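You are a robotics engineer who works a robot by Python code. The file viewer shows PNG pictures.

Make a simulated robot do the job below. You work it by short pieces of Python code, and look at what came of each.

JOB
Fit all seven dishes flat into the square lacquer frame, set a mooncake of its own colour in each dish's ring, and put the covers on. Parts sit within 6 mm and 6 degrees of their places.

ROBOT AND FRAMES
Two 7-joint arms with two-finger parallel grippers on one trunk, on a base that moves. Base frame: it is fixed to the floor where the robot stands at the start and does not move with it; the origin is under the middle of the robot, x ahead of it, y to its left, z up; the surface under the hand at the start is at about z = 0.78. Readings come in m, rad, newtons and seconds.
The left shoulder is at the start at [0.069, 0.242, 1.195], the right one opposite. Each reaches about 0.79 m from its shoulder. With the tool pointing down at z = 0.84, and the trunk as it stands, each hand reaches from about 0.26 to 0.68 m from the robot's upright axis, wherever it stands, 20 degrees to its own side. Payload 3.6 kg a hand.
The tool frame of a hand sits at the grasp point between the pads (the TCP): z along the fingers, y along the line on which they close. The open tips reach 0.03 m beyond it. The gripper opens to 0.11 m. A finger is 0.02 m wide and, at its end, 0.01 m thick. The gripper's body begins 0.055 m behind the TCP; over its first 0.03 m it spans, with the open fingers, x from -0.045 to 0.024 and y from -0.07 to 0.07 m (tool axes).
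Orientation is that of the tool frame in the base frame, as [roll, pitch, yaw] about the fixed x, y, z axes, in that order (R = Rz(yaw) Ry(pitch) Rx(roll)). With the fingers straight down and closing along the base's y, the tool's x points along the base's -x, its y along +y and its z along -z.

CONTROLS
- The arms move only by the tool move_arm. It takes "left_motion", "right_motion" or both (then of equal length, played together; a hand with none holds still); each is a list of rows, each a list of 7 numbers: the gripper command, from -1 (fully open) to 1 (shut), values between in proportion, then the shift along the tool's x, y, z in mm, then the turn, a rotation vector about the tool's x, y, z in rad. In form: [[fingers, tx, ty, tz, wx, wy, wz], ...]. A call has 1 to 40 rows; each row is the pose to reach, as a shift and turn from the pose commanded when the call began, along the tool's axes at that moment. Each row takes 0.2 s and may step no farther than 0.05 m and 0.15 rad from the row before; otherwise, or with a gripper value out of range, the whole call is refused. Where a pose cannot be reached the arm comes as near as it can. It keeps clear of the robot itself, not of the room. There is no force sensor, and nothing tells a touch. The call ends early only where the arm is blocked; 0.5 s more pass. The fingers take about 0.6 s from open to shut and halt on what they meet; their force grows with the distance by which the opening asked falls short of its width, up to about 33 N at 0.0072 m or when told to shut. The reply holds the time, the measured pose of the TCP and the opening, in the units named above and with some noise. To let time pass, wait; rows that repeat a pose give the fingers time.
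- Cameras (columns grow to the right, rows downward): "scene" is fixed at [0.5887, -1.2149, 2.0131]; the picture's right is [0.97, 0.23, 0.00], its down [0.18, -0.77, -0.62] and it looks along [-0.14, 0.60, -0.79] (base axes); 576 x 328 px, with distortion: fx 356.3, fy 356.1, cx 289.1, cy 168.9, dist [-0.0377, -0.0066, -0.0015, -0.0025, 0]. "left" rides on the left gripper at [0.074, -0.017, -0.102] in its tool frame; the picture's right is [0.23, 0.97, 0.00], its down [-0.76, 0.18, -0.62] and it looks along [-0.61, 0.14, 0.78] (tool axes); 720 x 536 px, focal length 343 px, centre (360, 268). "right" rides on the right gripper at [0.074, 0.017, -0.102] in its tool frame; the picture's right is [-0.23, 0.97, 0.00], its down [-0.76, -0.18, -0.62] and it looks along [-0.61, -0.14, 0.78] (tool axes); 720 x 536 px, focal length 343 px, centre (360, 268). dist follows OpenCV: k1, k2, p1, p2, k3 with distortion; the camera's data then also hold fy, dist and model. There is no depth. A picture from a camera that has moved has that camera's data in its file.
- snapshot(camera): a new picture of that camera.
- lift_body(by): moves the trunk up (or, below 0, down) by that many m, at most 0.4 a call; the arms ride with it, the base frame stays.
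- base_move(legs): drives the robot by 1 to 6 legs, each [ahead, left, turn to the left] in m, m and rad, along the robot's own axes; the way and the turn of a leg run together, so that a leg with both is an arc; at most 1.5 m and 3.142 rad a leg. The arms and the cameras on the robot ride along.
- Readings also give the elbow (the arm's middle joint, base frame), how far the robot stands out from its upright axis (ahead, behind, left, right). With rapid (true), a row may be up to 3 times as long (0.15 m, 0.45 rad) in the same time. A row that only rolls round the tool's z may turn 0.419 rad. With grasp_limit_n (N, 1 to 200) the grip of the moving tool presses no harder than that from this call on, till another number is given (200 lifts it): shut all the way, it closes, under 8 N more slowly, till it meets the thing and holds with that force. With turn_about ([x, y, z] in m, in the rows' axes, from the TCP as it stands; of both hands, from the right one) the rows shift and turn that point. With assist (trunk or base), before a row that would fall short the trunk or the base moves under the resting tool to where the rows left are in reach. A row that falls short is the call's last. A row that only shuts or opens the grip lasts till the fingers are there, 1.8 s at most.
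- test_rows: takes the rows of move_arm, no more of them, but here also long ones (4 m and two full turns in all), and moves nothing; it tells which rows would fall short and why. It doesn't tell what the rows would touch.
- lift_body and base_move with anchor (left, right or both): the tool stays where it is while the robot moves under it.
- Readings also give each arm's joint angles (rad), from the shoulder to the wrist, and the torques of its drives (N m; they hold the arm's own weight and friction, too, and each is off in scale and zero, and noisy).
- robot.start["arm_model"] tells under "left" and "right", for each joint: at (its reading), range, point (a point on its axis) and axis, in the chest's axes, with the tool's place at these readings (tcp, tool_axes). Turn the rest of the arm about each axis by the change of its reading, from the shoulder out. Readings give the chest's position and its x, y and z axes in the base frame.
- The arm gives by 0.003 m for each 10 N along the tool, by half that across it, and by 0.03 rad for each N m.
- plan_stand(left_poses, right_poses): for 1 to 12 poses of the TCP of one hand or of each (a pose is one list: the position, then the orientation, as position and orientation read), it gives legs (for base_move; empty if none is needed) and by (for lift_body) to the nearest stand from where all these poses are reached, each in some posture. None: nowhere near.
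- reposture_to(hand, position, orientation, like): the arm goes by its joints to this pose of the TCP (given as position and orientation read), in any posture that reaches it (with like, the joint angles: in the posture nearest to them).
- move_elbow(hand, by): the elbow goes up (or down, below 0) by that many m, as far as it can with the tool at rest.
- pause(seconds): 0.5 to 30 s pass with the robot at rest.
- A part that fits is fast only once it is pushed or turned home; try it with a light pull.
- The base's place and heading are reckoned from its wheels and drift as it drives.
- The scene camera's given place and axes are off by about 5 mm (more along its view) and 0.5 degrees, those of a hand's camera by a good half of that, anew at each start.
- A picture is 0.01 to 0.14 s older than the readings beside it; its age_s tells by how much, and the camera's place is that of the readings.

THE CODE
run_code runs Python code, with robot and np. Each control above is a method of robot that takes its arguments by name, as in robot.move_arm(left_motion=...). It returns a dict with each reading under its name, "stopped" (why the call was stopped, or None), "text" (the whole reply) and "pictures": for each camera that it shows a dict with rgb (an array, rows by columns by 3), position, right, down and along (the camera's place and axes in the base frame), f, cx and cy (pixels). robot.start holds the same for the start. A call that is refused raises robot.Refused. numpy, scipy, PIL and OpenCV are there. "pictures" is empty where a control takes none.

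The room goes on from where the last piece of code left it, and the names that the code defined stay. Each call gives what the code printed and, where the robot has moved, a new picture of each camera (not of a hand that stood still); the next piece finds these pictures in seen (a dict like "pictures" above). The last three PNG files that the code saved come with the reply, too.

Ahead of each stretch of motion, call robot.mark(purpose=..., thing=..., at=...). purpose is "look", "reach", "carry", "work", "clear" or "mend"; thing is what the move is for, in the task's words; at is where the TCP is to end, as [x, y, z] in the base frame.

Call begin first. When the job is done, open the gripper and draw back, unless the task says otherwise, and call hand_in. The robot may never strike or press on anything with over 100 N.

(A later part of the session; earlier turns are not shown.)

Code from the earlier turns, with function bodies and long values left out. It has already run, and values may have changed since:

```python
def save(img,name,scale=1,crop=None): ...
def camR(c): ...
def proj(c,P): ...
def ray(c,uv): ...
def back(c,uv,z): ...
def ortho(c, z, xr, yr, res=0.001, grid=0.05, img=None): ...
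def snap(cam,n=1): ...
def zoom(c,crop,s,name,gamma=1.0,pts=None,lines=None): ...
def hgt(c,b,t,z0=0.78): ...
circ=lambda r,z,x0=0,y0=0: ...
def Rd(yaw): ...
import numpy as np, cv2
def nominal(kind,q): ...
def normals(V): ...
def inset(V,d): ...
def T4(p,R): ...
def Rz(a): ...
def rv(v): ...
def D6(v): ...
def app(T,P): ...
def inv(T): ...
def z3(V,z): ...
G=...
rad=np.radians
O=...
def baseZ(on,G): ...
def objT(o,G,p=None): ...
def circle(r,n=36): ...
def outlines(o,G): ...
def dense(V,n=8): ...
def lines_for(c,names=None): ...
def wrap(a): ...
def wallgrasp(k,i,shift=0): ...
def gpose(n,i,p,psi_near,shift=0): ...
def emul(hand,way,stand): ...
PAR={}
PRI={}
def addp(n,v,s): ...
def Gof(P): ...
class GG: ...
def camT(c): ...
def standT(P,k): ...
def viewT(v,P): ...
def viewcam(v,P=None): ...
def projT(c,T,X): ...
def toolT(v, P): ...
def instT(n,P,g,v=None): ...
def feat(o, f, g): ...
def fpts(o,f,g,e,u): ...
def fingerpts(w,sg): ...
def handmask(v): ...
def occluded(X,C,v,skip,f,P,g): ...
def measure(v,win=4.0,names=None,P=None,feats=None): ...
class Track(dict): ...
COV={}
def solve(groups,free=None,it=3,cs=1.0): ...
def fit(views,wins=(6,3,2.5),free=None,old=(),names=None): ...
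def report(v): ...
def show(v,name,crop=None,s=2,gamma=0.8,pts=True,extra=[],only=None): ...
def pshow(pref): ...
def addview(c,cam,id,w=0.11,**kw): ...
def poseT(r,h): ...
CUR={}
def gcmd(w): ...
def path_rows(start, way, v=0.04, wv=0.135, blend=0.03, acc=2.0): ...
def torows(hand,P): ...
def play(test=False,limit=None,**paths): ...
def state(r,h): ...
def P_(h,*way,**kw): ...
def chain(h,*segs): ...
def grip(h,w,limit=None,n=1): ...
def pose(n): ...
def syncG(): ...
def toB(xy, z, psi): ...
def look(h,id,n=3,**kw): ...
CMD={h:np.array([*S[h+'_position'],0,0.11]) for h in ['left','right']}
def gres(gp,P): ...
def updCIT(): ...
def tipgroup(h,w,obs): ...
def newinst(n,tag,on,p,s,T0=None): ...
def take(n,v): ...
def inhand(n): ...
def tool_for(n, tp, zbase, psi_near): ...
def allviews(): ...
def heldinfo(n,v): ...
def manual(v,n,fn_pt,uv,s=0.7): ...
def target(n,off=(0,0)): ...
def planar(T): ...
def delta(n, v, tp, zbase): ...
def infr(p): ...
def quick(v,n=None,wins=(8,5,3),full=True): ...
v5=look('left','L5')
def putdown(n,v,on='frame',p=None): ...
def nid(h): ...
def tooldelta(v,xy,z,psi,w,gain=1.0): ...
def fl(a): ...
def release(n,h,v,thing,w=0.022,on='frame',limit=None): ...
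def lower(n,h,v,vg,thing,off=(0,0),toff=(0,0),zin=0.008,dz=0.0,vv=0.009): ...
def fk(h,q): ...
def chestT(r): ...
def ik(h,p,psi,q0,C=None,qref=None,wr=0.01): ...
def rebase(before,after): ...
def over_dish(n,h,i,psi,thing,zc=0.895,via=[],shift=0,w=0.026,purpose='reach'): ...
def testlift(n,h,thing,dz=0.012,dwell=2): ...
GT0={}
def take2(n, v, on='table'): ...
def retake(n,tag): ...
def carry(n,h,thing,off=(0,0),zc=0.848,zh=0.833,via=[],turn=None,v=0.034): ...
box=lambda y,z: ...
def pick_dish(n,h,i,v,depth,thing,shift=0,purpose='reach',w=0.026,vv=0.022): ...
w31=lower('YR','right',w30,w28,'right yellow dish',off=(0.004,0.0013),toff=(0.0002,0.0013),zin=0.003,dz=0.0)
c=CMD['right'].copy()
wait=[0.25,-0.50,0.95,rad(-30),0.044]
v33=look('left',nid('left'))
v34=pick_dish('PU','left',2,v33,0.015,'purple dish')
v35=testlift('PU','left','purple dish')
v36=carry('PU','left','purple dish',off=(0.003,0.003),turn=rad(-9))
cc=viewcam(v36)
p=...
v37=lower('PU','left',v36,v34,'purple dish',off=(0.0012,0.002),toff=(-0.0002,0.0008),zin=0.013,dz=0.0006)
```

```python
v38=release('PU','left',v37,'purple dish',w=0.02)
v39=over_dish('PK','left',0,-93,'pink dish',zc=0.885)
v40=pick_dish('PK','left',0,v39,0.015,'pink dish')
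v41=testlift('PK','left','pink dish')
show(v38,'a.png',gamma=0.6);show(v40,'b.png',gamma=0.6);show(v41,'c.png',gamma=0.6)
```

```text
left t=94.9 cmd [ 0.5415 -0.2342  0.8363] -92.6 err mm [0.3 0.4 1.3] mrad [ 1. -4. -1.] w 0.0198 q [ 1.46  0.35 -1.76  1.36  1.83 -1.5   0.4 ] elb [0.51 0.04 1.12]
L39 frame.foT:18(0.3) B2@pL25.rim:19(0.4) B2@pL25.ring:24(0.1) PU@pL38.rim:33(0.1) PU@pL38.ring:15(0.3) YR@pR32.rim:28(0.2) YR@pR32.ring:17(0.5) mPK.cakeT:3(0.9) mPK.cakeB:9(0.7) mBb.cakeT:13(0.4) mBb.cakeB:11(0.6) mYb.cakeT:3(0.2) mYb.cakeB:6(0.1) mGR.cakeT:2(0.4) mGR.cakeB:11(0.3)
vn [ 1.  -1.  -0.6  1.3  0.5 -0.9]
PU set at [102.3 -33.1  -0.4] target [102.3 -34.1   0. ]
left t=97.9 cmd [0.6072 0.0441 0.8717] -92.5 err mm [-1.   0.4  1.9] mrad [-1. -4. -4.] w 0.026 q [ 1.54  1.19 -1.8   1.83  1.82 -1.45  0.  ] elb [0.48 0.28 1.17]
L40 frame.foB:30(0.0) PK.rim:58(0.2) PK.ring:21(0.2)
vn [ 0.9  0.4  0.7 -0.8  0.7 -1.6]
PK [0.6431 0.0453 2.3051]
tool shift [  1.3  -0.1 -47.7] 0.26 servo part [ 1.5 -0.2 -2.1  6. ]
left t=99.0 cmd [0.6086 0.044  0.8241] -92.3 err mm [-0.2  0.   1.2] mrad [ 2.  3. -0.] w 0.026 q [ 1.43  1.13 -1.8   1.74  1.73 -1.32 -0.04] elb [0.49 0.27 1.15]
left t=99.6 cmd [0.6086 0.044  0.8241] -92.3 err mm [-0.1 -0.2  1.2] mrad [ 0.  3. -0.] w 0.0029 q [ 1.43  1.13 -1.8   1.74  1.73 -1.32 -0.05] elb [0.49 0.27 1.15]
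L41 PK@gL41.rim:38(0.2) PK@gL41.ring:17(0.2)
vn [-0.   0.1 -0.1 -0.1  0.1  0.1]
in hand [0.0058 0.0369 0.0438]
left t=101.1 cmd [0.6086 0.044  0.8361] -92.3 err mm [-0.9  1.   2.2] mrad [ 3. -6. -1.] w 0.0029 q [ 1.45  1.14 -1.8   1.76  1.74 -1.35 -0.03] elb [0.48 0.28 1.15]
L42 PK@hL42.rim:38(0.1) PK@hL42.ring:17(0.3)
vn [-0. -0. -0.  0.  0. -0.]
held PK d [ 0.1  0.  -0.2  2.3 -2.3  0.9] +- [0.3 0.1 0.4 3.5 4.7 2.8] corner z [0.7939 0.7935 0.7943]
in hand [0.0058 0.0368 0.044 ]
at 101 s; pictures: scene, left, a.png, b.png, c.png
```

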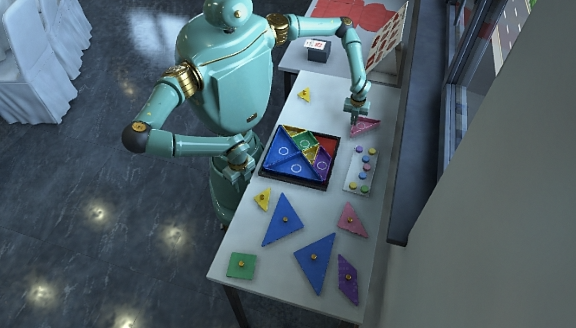

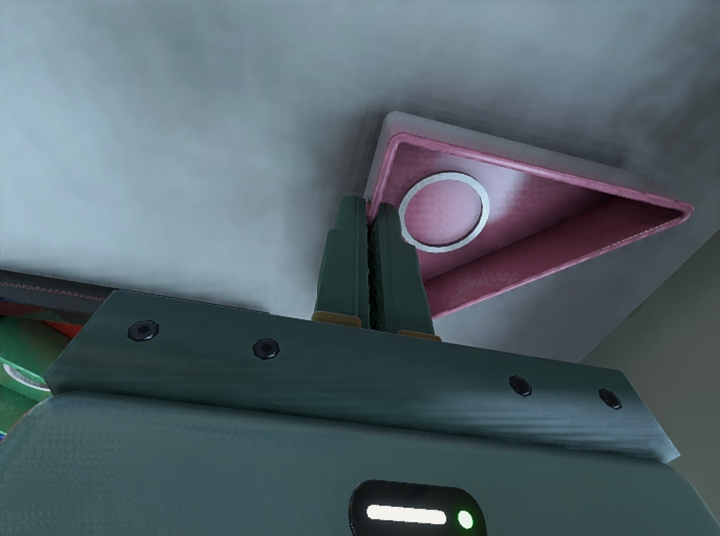

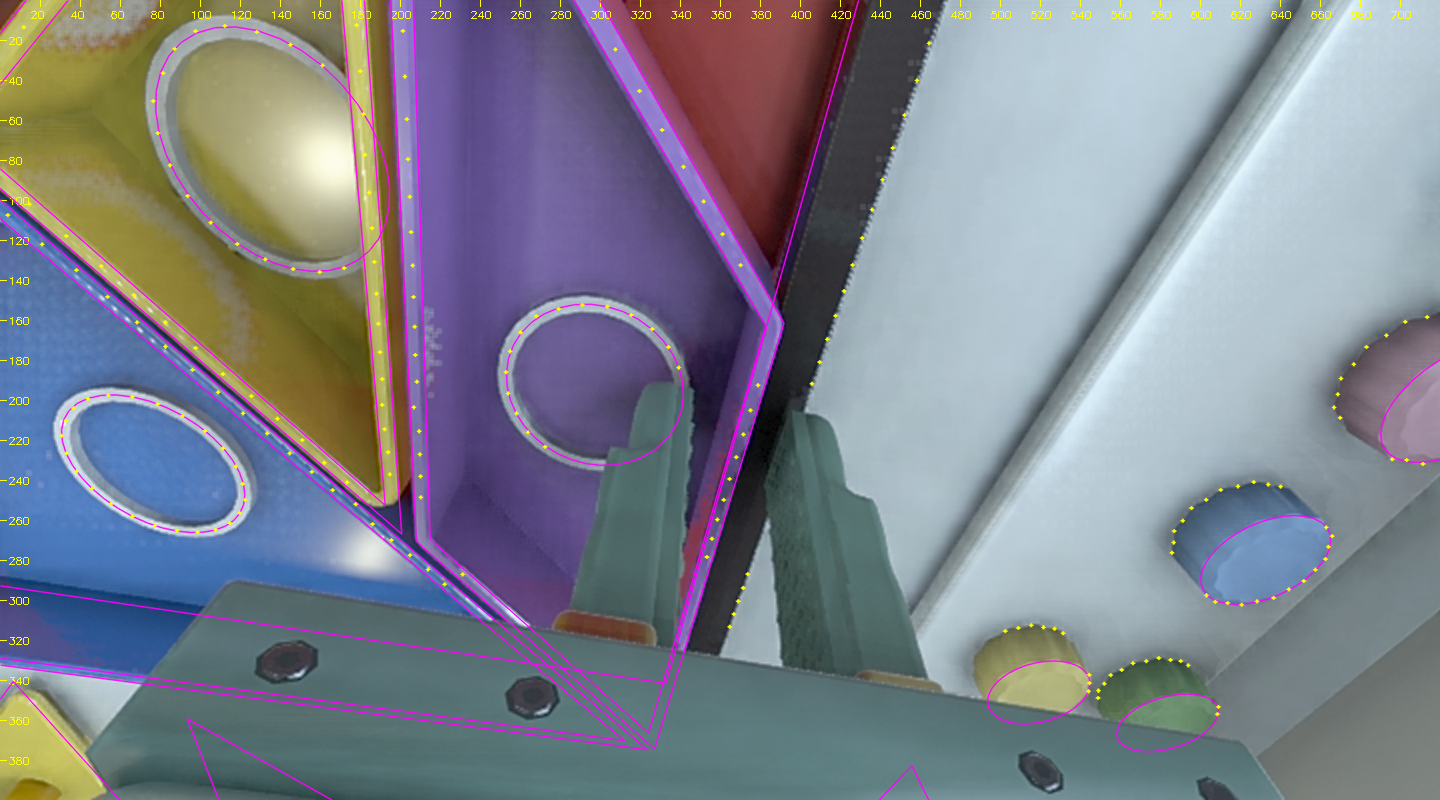

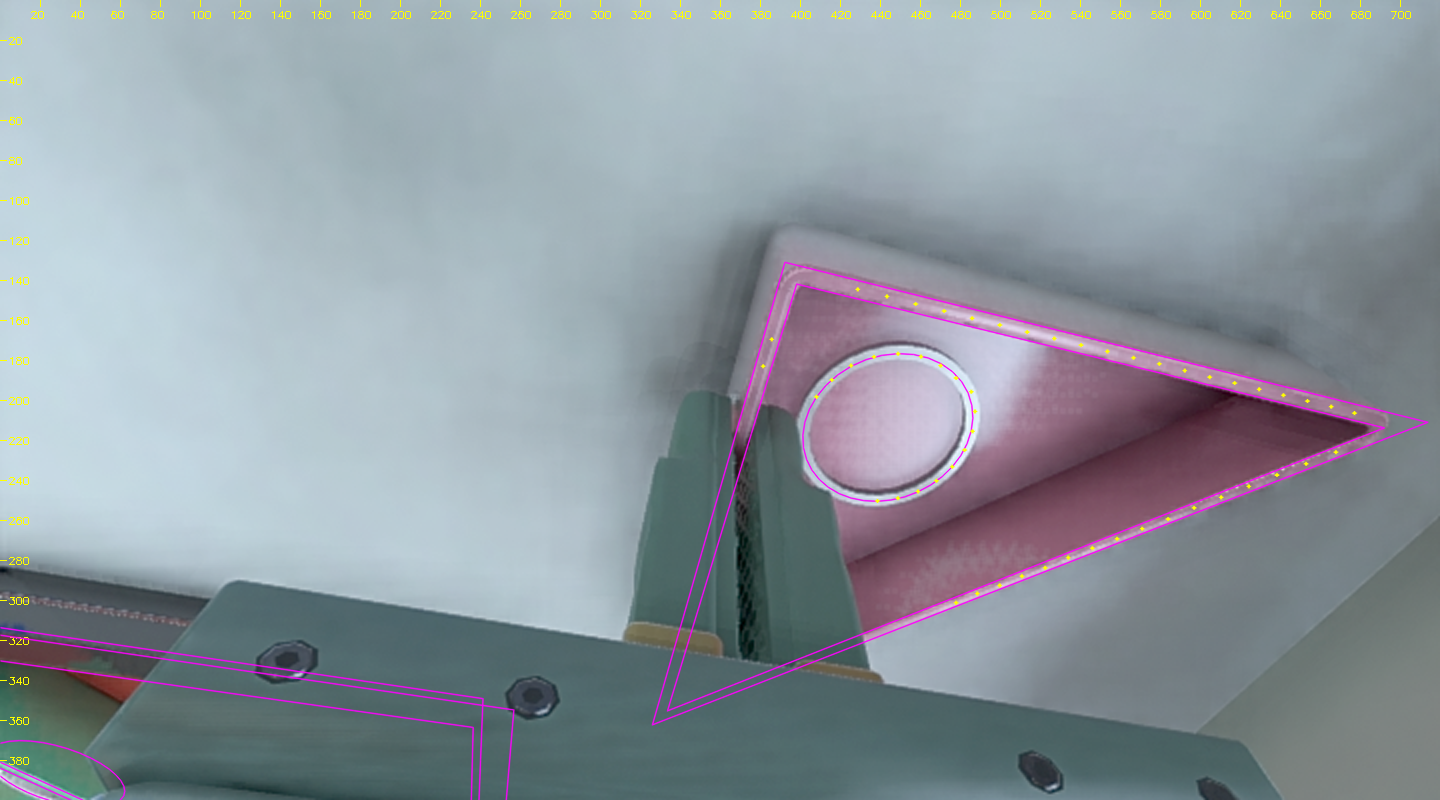

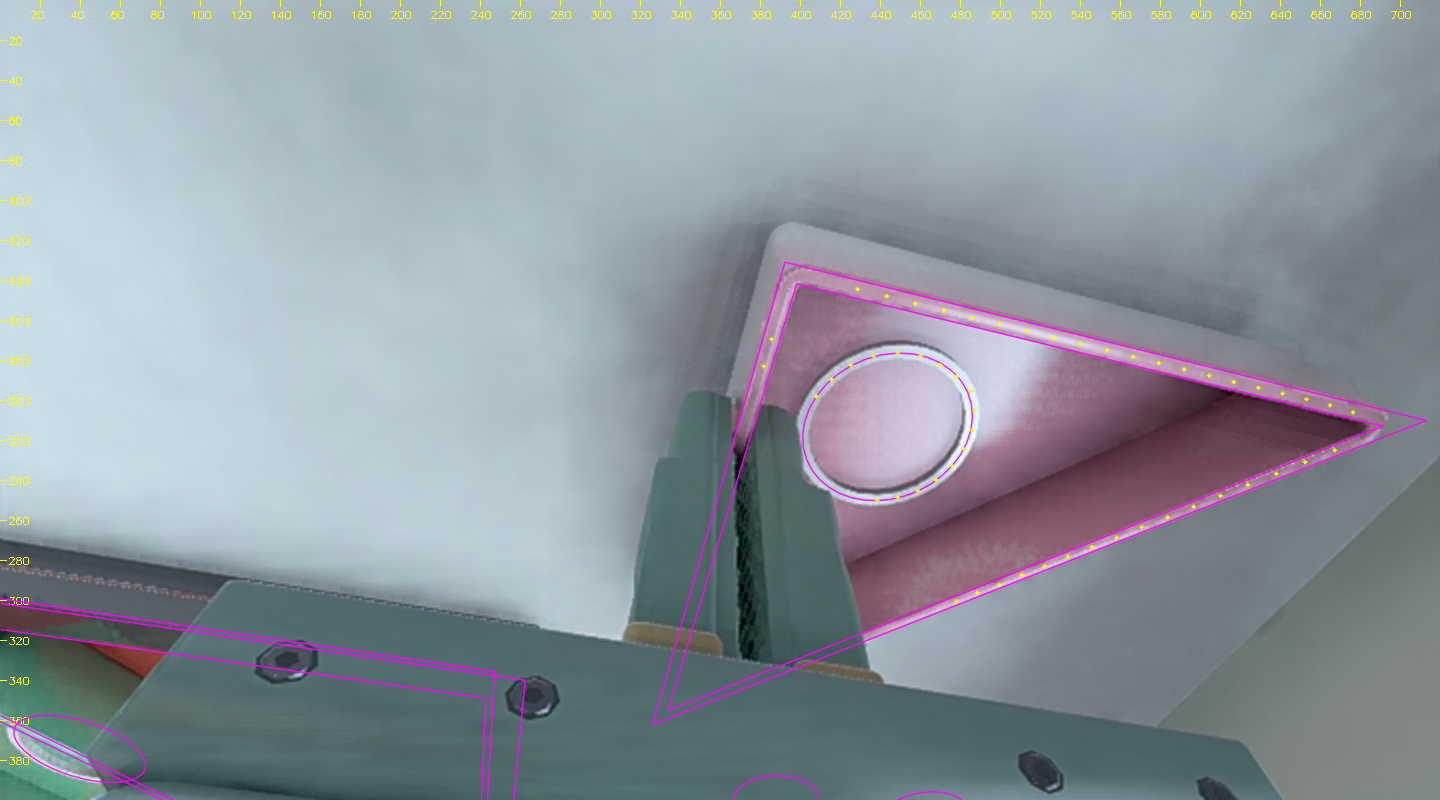

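```python
v42=carry('PK','left','pink dish',off=(0.003,0.003),turn=rad(-90))
for n in ['B1','GR','YL','B2','YR','PU']: print(n,infr(pose(n)).round(1))
show(v42,'a.png',gamma=0.6)
```

```text
left t=104.7 cmd [ 0.5082 -0.0624  0.8768] -182.6 err mm [-1.6 -0.3  2.5] mrad [ 1. -2.  0.] w 0.0029 q [ 1.47  0.94 -1.73  2.06  1.74 -1.59 -1.02] elb [0.51 0.22 1.14]
L43 frame.fiT:40(1.8) frame.foB:52(2.4) B2@pL25.rim:28(0.2) B2@pL25.ring:19(0.1) PK@hL43.rim:38(0.2) PK@hL43.ring:17(0.1) GR@pL10.rim:8(0.4) PU@pL38.rim:19(0.6) PU@pL38.ring:3(0.2) YR@pR32.rim:32(0.3) YR@pR32.ring:11(0.1) cB1.covT:5(0.1) cB1.covB:3(0.7)
vn [ 0.2 -0.3 -0.9  2.9 -0.7  0.4]
held PK d [ 0.  -0.2 -0.6  3.2  0.8  3.5] +- [0.3 0.2 0.4 3.6 4.7 2.9] corner z [0.8342 0.8339 0.8341]
at [ 97.5 100.2  45. ] target [96.4 96.4 45. ]
B1 [-80.1  -0.2   0.1]
GR [ -0.6  68.7 -45.2]
YL [-66.9 107.6 -90.3]
B2 [  0.1 -78.   90.1]
YR [ 39.8   0.1 180. ]
PU [102.4 -33.1  -0.3]
at 105 s; pictures: scene, left, a.png
```

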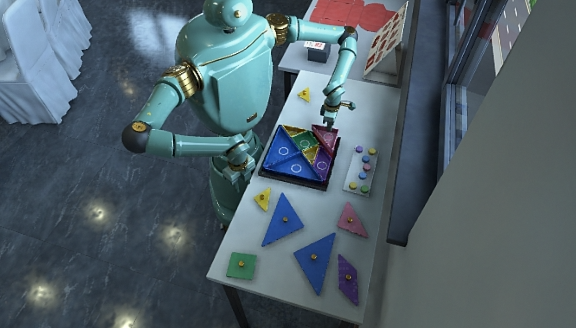

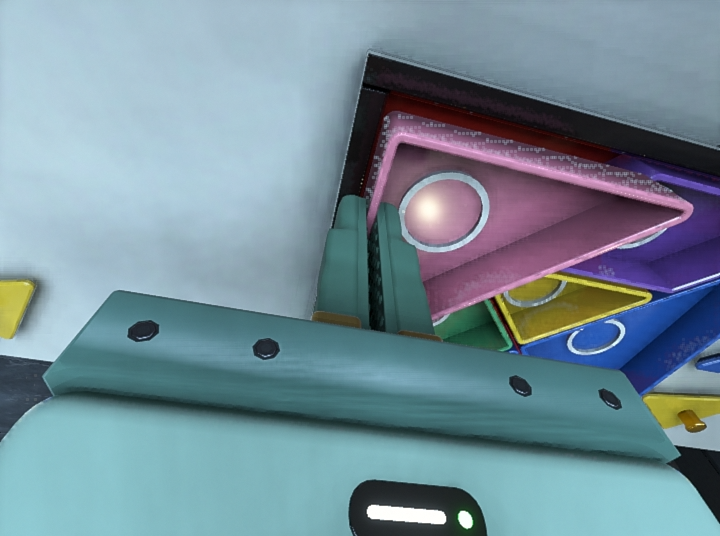

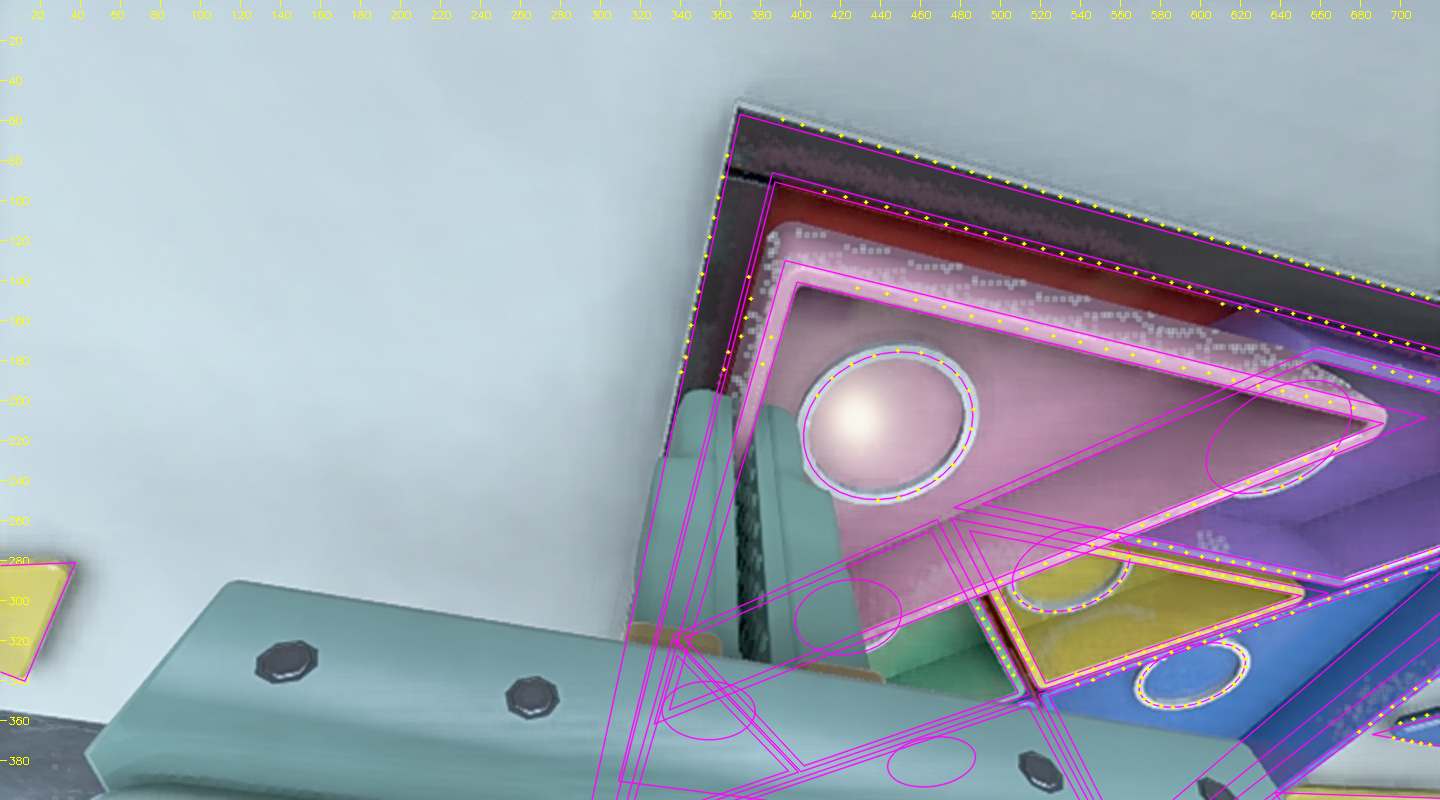

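```python
n='PK';h='left'; toff=(-0.0007,-0.0007); zf=G['zt']+G['Ff']
e=delta(n,v42,target(n,toff),zf+0.0135); o=delta(n,v42,target(n,(0.001,0.001)),zf); a=o.copy(); a[2]=CMD[h][2]-0.003; b=o.copy(); b[2]=e[2]+0.007
robot.mark(purpose='carry',thing='pink dish',at=fl(e-[0,0,0.0135,0,0]))
play(left=P_(h,a,b,e,v=0.009,blend=0.003))
i=nid(h); retake(n,i); v43=look(h,i); quick(v43,n); T=heldinfo(n,v43); print(infr(planar(T)).round(1))
show(v43,'a.png',(300,40,720,400),3,gamma=0.6)
zoom(v43['c'],(300,40,720,400),3,'b.png',0.6)
```

```text
shift mm [ -1.9  -4.4 -26.4] turn deg -0.05
shift mm [ -0.1  -2.8 -39.9] turn deg -0.05
left t=106.2 cmd [ 0.5063 -0.0668  0.8504] -182.7 err mm [-1.2 -0.2  2.7] mrad [ 2. -2.  3.] w 0.0029 q [ 1.4   0.9  -1.74  2.02  1.67 -1.55 -1.03] elb [0.51 0.21 1.13]
L44 frame.fiT:36(0.8) frame.foB:45(0.8) B2@pL25.rim:7(0.3) B2@pL25.ring:4(0.1) PK@hL44.rim:38(0.2) PK@hL44.ring:17(0.2) GR@pL10.rim:6(0.1) PU@pL38.rim:18(0.1) PU@pL38.ring:15(0.2) YR@pR32.rim:33(0.3) YR@pR32.ring:13(0.1)
vn [-0.8 -0.4 -0.9  1.5 -0.3 -1.3]
held PK d [ 0.1 -0.2 -0.6  4.2  2.9  2.1] +- [0.3 0.2 0.4 3.6 4.8 2.9] corner z [0.8076 0.8075 0.8074]
[95.4 95.2 45. ]
at 106 s; pictures: scene, left, a.png, b.png
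```

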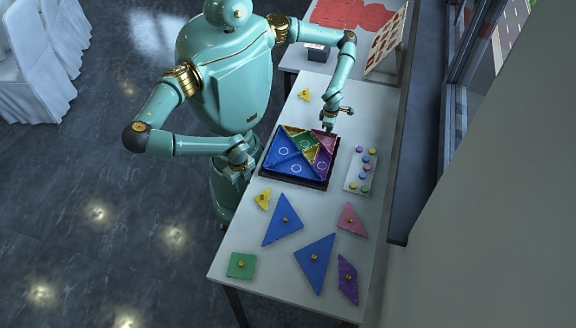

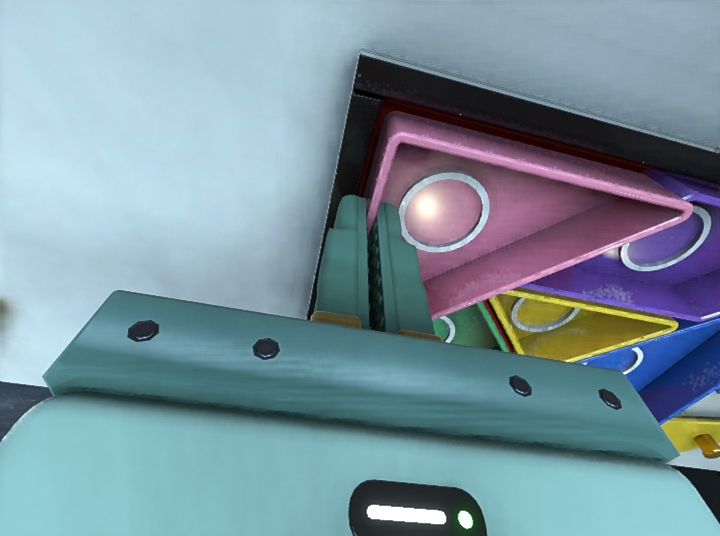

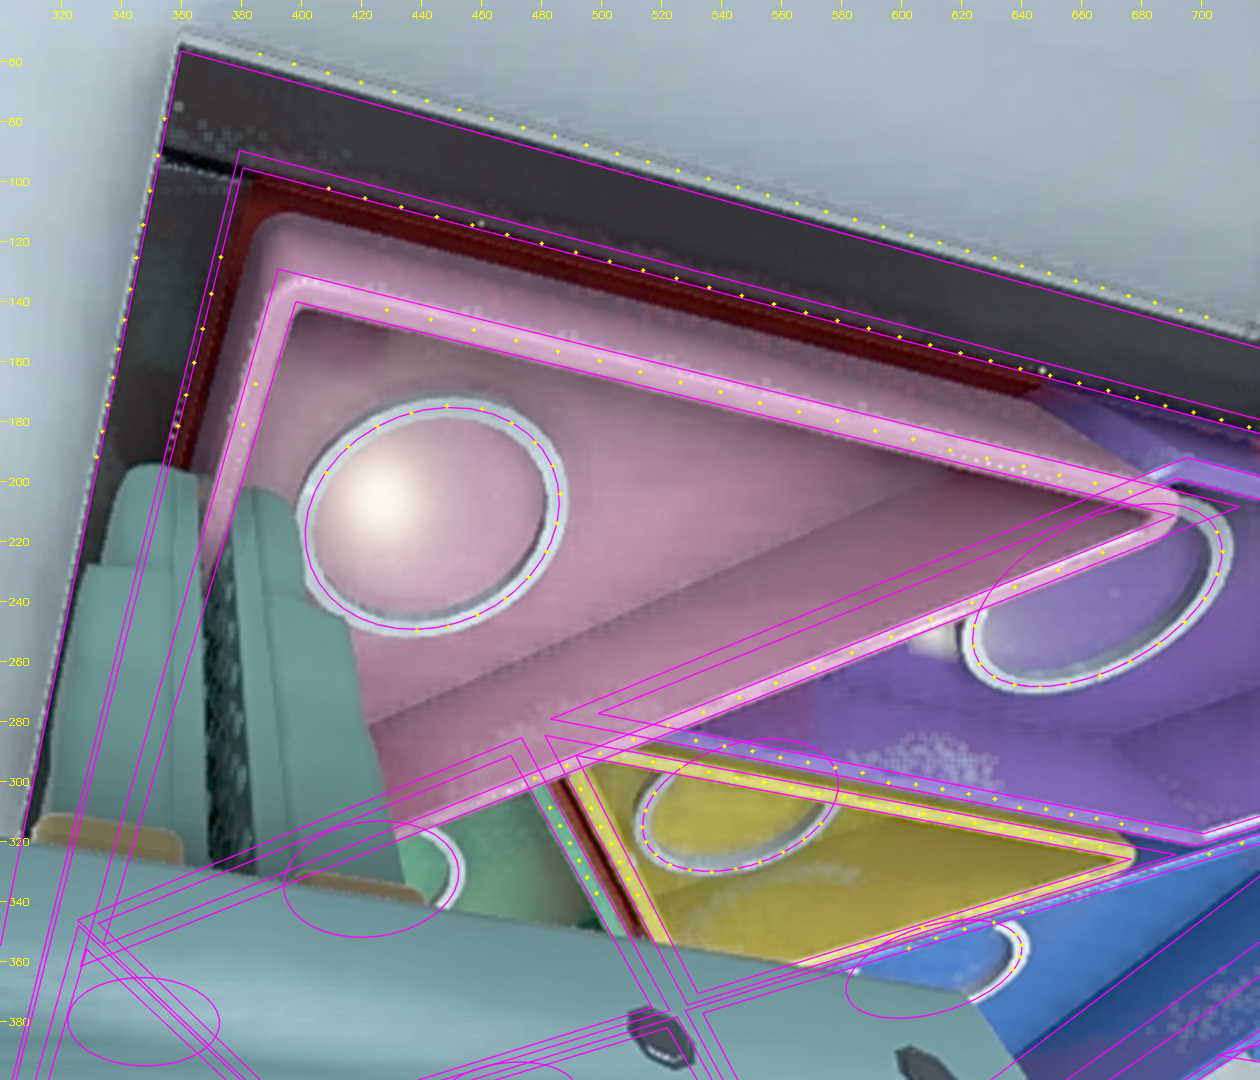

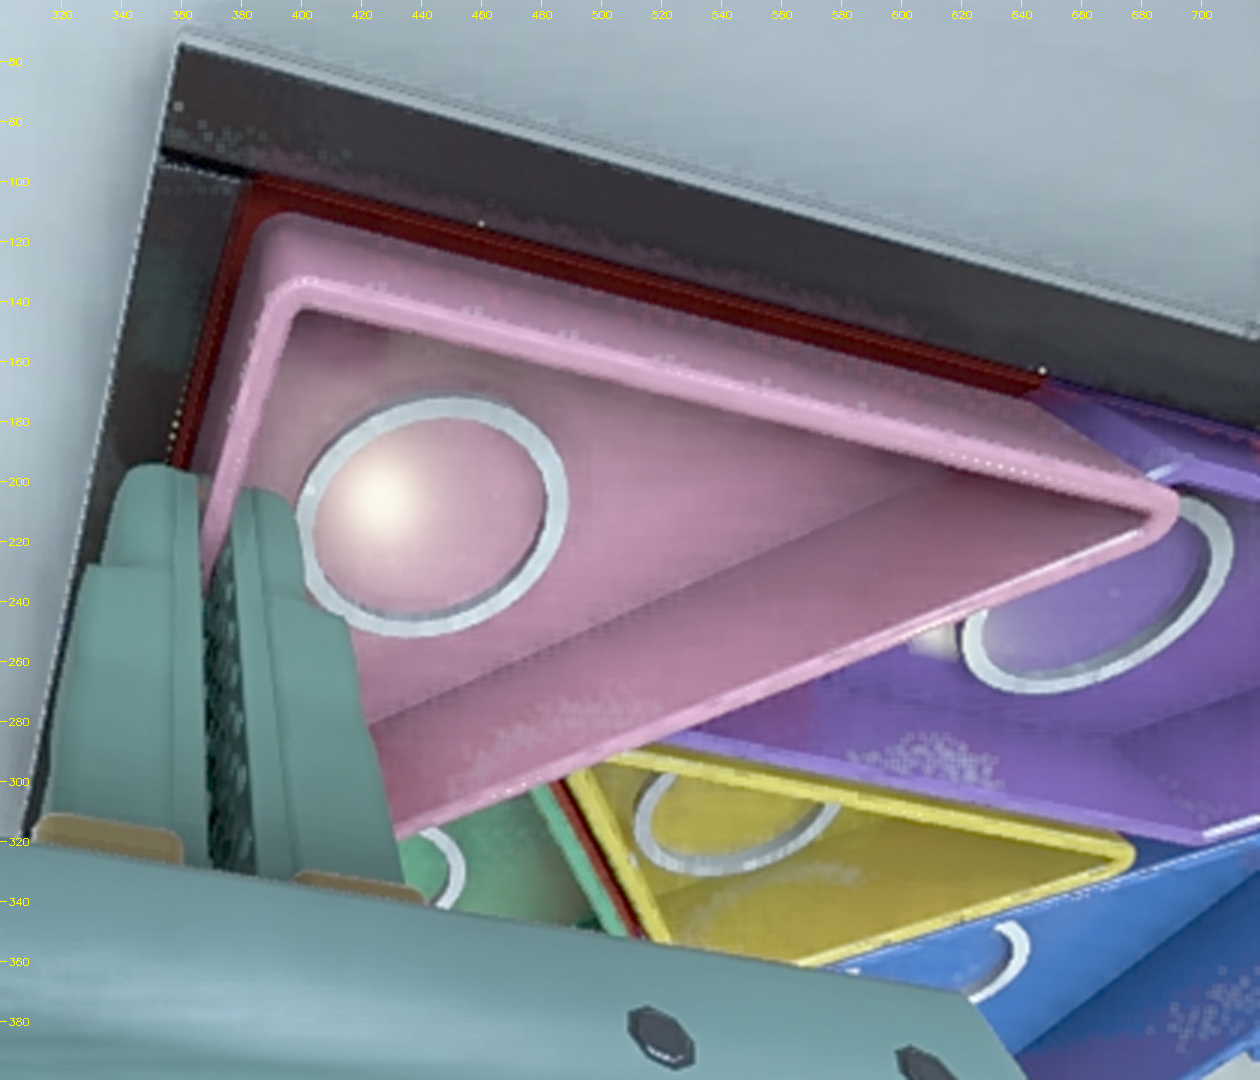

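```python
e=delta(n,v43,target(n,(-0.0005,-0.0005)),zf)
play(left=P_(h,e,v=0.007))
i=nid(h); retake(n,i); v44=look(h,i); quick(v44,n,full=False); T=heldinfo(n,v44); print(infr(planar(T)).round(1))
assert abs(T[2,3]-zf)<0.002
v45=release('PK','left',v44,'pink dish',w=0.02)
show(v45,'a.png',(300,40,720,400),3,gamma=0.6)
# height of a dish's inner floor, from the wall/floor edge in this and earlier views
def floor_h(v,n,edge,uvs):
    k=[x for x in v['inst'] if x.split('@')[0]==n][0]; T=instT(k,PAR,Gof(PAR),v); V=inset(nominal(O[n]['k'],G['q']),G['d']+0.0015); N=normals(V)[edge]
    c=viewcam(v); C=app(inv(T),c['position']); out=[]
    for uv in uvs:
        d=T[:3,:3].T@ray(c,uv)[0]; t=((V[edge]-C[:2])@N)/(d[:2]@N); out.append(C[2]+t*d[2])
    return np.round(np.array(out)*1000,1)
print(floor_h(v43,'PK',1,[(424,280.5),(520,239),(600,204)]))
print(floor_h(v5,'B1',2,[(20,243),(150,265),(310,291)]))
for m in ['mPU','mYa','mBa','mPK','mBb','mYb','mGR']: print(m,pose(m).round(4),COV['o.'+m].round(4))
pshow('G.')
```

```text
shift mm [  0.6   0.8 -13.3] turn deg -0.03
left t=107.3 cmd [ 0.5069 -0.066   0.8372] -182.7 err mm [-0.8  0.5  1.4] mrad [-3.  0.  3.] w 0.0029 q [ 1.37  0.9  -1.74  1.99  1.63 -1.52 -1.05] elb [0.51 0.21 1.12]
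L45 frame.fiT:8(0.6) frame.foB:33(3.0) PK@hL45.rim:38(0.2) PK@hL45.ring:17(0.2) GR@pL10.rim:3(0.1) PU@pL38.rim:32(0.3) PU@pL38.ring:14(0.3) YR@pR32.rim:27(0.3) YR@pR32.ring:13(0.2)
vn [-0.6  0.  -0.2  1.7 -2.8  0.7]
held PK d [ 0.2 -0.2 -0.4  4.9  2.4  2.1] +- [0.3 0.1 0.3 3.6 4.7 2.8] corner z [0.7954 0.7957 0.7954]
[97.3 96.5 44.9]
left t=107.9 cmd [ 0.5069 -0.066   0.8372] -182.7 err mm [-0.7  0.6  1.3] mrad [-1. -2.  1.] w 0.0201 q [ 1.37  0.9  -1.74  1.99  1.63 -1.52 -1.06] elb [0.51 0.21 1.12]
L46 frame.fiT:37(0.5) frame.foB:41(0.6) PK@pL45.rim:46(0.1) PK@pL45.ring:15(0.2) PU@pL38.rim:32(0.1) PU@pL38.ring:14(0.1) YR@pR32.rim:23(0.1) YR@pR32.ring:13(0.1)
vn [-0.5 -0.3  0.1  1.9 -0.4 -0.1]
PK set at [96.8 96.2 45. ] target [96.4 96.4 45. ]
[2.2 2.8 2.9]
[3.8 3.3 1.6]
mPU [ 0.6518 -0.1032  0.    ] [0.0005 0.0004 0.    ]
mYa [ 0.7089 -0.1031  0.    ] [0.0006 0.0004 0.    ]
mBa [ 0.6856 -0.1536 -0.    ] [0.0005 0.0003 0.    ]
mPK [ 0.6947 -0.1988 -0.    ] [0.0005 0.0004 0.    ]
mBb [ 0.6827 -0.2477 -0.    ] [0.0005 0.0004 0.    ]
mYb [ 0.6495 -0.3083  0.    ] [0.0004 0.0005 0.    ]
mGR [ 0.6977 -0.3152 -0.    ] [0.0005 0.0005 0.    ]
q 67.48(0.08); d 2.62(0.05); t 3.00(0.00); H 29.07(0.16); hf 5.82(0.17); rr 19.86(0.02); zt 782.61(0.29); Fi 137.08(0.10); Fw 11.08(0.06); Fh 22.84(0.17); Ff 11.70(0.14); cd 1.36(0.08); ch 6.63(0.24); kr 5.99(0.12); kh 18.13(0.29); mr 15.24(0.08); mh 14.53(0.18); tray 9.64(0.32); ct 1.29(0.25); plug 4.00(2.00); kR 8.73(0.20);
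at 108 s; pictures: scene, left, a.png
```

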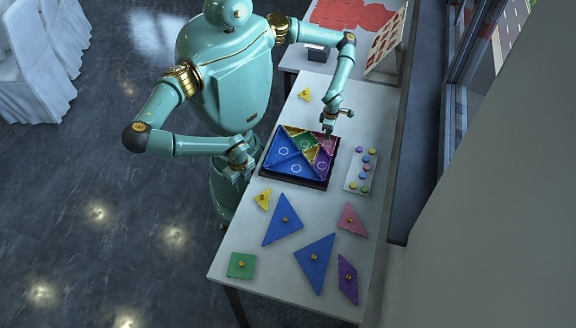

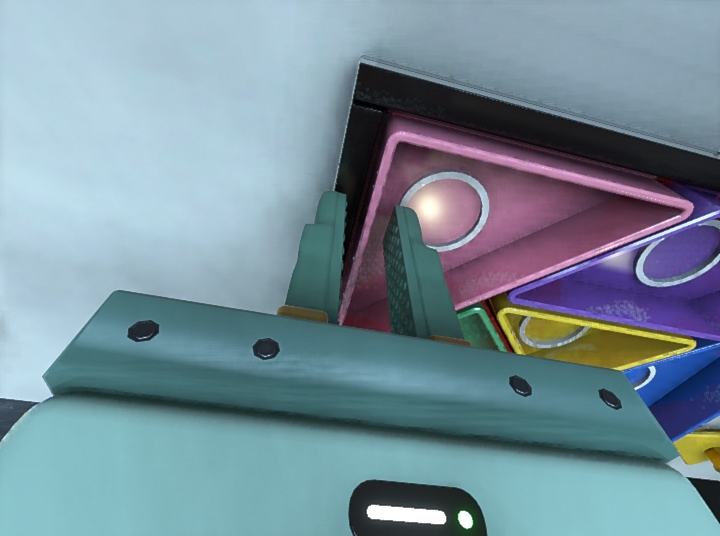

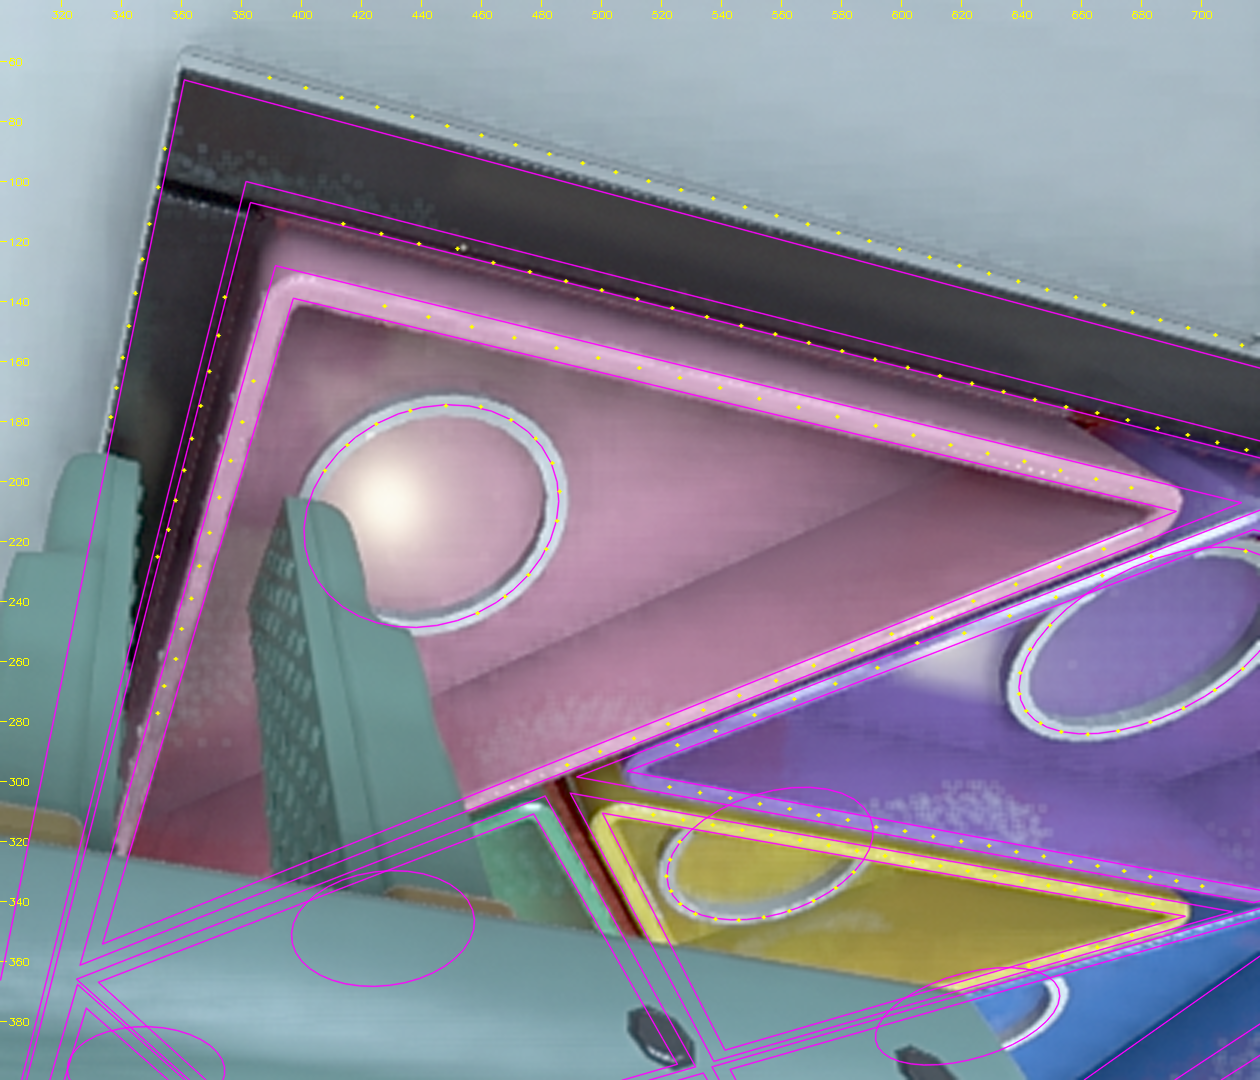

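```python
FLOOR=0.0032
_baseZ=baseZ
def baseZ(on,G):
    if on=='dishfloor': return G['zt']+G['Ff']+FLOOR
    return _baseZ(on,G)
BIAS={'left':np.array([-0.001,0.0004,0.0016]),'right':np.array([-0.0004,0.0,0.0005])}
def ff(h,xy,z,psi,w): 
    e=np.r_[toB(xy,z,psi),w]; e[:3]-=BIAS[h]; return e
def stepw(p,w0,w1,zmin):
    k=np.argmax(p[:,2]>=zmin)+2; p[:k,4]=w0; p[k:,4]=w1; return p
def checked(h,p):
    t=play(test=True,**{h:p})
    if 'every row' not in t: print(t); raise RuntimeError('reach')
    return p
def fetch_cake(m,h,psi,thing,dx=0.0,w=0.042,zc=0.878):
    syncG(); psi=rad(psi); xy=pose(m)[:2]-Rd(psi).apply([dx,0,0])[:2]
    e=ff(h,xy,G['zt']+G['tray']+0.0045+0.03,psi,w); c=CMD[h].copy(); c[2]=max(zc,c[2]); ov=e.copy(); ov[2]=zc; md=e.copy(); md[2]+=0.022
    p=np.r_[P_(h,c,ov,md,blend=0.02,acc=1.5),[e+[0,0,0.011,0,0],e+[0,0,0.003,0,0],e]]
    p=checked(h,stepw(p,CMD[h][4],w,0.86))
    robot.mark(purpose='reach',thing=thing,at=fl(e)); play(**{h:p})
    grip(h,0.0,limit=8)
    x=look(h,nid(h)); take2(m,x,'tray'); return x
v46=fetch_cake('mPU','left',-160,'purple mooncake')
show(v46,'a.png',(200,100,560,360),4,gamma=0.7)
```

```text
left t=110.2 cmd [ 0.6545 -0.1014  0.8248] -159.7 err mm [-0.6 -0.1  1.8] mrad [-2. -5.  0.] w 0.0417 q [ 1.39  0.67 -1.65  1.28  1.82 -1.47 -1.18] elb [0.52 0.14 1.11]
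left t=111.7 cmd [ 0.6545 -0.1014  0.8248] -159.7 err mm [-1.1  0.2  1.4] mrad [-1. -5.  2.] w 0.0296 q [ 1.39  0.67 -1.64  1.28  1.82 -1.47 -1.18] elb [0.52 0.14 1.11]
L47 mPU@gL47.cakeT:6(0.8) mPU@gL47.cakeB:7(1.1) mYa.cakeT:14(1.2) mYa.cakeB:10(1.2) mBa.cakeT:13(0.2) mBa.cakeB:11(0.5) mPK.cakeT:12(0.7) mPK.cakeB:12(0.9) mBb.cakeT:12(0.4) mBb.cakeB:11(0.3) mYb.cakeB:7(0.1) mGR.cakeT:4(0.4) mGR.cakeB:9(0.4)
vn [-0.3  0.8  0.4 -0.4 -0.8 -0.2]
in hand [ 0.0019 -0.0005  0.0341]
at 112 s; pictures: scene, left, a.png
```

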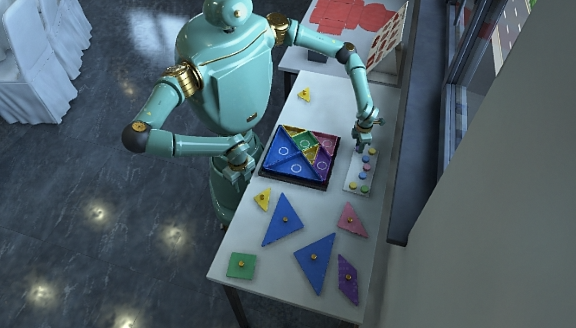

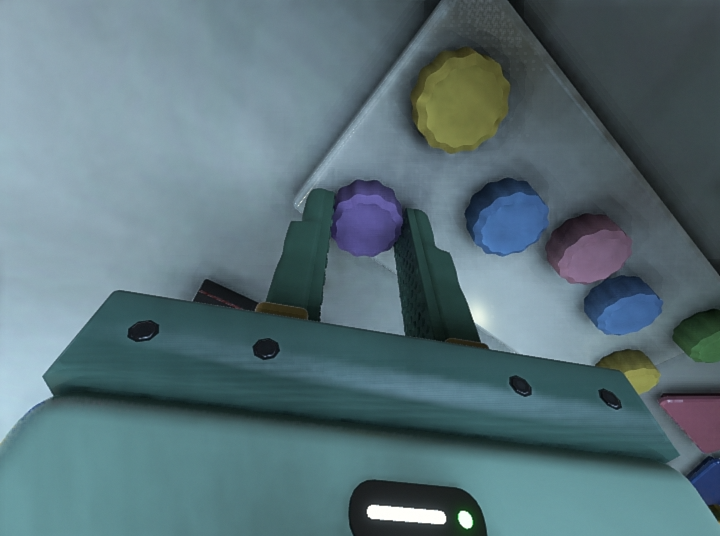

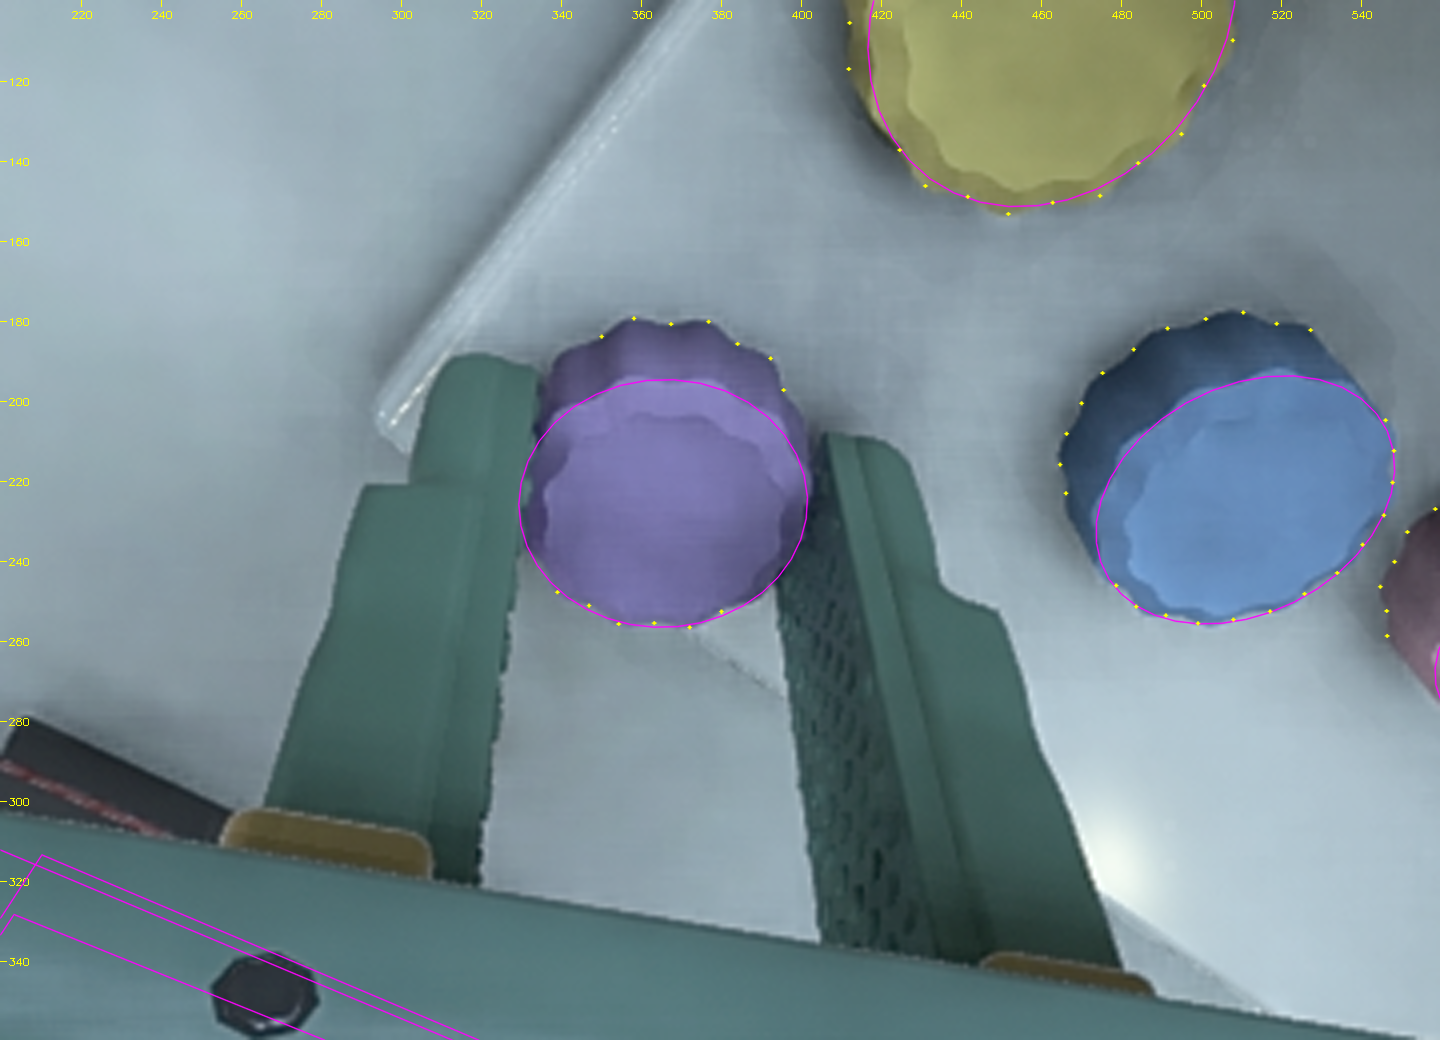

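```python
def ringxy(d,off=(0,0)):
    p=pose(d); return p[:2]+Rz(p[2])[:2,:2]@np.array(off,float)
def cake_tool(m,h,xy,zb,psi):
    p=np.array([xy[0],xy[1],zb])-Rd(psi).apply(GT0[m][:3,3]); return ff(h,p[:2],p[2],psi,0)
def carry_cake(m,d,h,psi,thing,off=(0,0),direct=False,zc=0.88):
    syncG(); psi=rad(psi); zb=baseZ('dishfloor',G); e=cake_tool(m,h,ringxy(d,off),zb,psi); hv=e+[0,0,0.834-zb,0,0]
    c=CMD[h].copy(); up=c.copy(); up[2]=zc; ov=e.copy(); ov[2]=zc
    if direct: p=np.r_[[c],P_(h,up,ov,e+[0,0,0.026,0,0],v=0.036,blend=0.018,acc=2.5),[e+[0,0,z,0,0] for z in (0.017,0.009,0.003,0)]]
    else: p=np.r_[[c],P_(h,up,ov,hv,v=0.036,blend=0.018,acc=2.5)]
    checked(h,p); robot.mark(purpose='carry',thing=thing,at=fl(e)); r=play(**{h:p})
    if r[h+'_width']<0.02: raise RuntimeError('lost')
    return cake_check(m,d,h)
def cake_check(m,d,h):
    i=nid(h); retake(m,i); x=look(h,i); quick(x,m); T=instT(CUR[m],PAR,Gof(PAR),x); p=pose(d)
    print(m,'off ring (dish axes) mm',(Rz(-p[2])[:2,:2]@(T[:2,3]-p[:2])*1000).round(1),'above floor %.1f'%((T[2,3]-baseZ('dishfloor',G))*1000),'slip',(PAR['o.'+CUR[m]][:3]*1000).round(1)); return x
def lower_cake(m,d,h,v,off=(0,0)):
    e=delta(m,v,[*ringxy(d,off),0],baseZ('dishfloor',G)); a=e.copy(); a[2]=CMD[h][2]-0.005
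    play(**{h:P_(h,a,e,v=0.011,blend=0.003)}); return cake_check(m,d,h)
def release_cake(m,d,h,v,thing,w=0.04):
    robot.mark(purpose='clear',thing=thing,at=fl(CMD[h]+[0,0,0.05,0,0]))
    grip(h,w); putdown(m,v,'dishfloor'); x=look(h,nid(h)); quick(x,m); p=pose(d)
    print(m,'set off ring mm',(Rz(-p[2])[:2,:2]@(pose(m)[:2]-p[:2])*1000).round(1)); return x
v47=carry_cake('mPU','PU','left',-150,'purple mooncake')
show(v47,'a.png',gamma=0.7)
```

```text
left t=114.2 cmd [ 0.5091 -0.2341  0.8663] -149.7 err mm [-2.7  0.4  0.5] mrad [-2. -6.  2.] w 0.0296 q [ 1.53  0.38 -1.77  1.55  1.86 -1.55 -0.42] elb [0.52 0.05 1.14]
L48 frame.fiT:32(0.5) frame.foB:32(0.2) B1@pL5.rim:3(0.1) B2@pL25.rim:8(0.1) PK@pL45.rim:27(0.2) PK@pL45.ring:5(0.3) GR@pL10.rim:28(0.1) GR@pL10.ring:24(0.1) PU@pL38.rim:46(0.1) PU@pL38.ring:17(0.2) YR@pR32.rim:25(0.1) YR@pR32.ring:10(0.3) cB2.covB:10(0.4) cPK.covB:9(0.3) mPU@hL48.cakeT:6(0.8) mPU@hL48.cakeB:6(0.9) mYb.cakeT:2(1.0) mYb.cakeB:10(1.0)
vn [-0.7 -0.5 -0.1 -0.9  0.4  1.4]
mPU off ring (dish axes) mm [-2.2 -0.5] above floor 35.0 slip [-0.2 -0.2 -0. ]
at 114 s; pictures: scene, left, a.png
```

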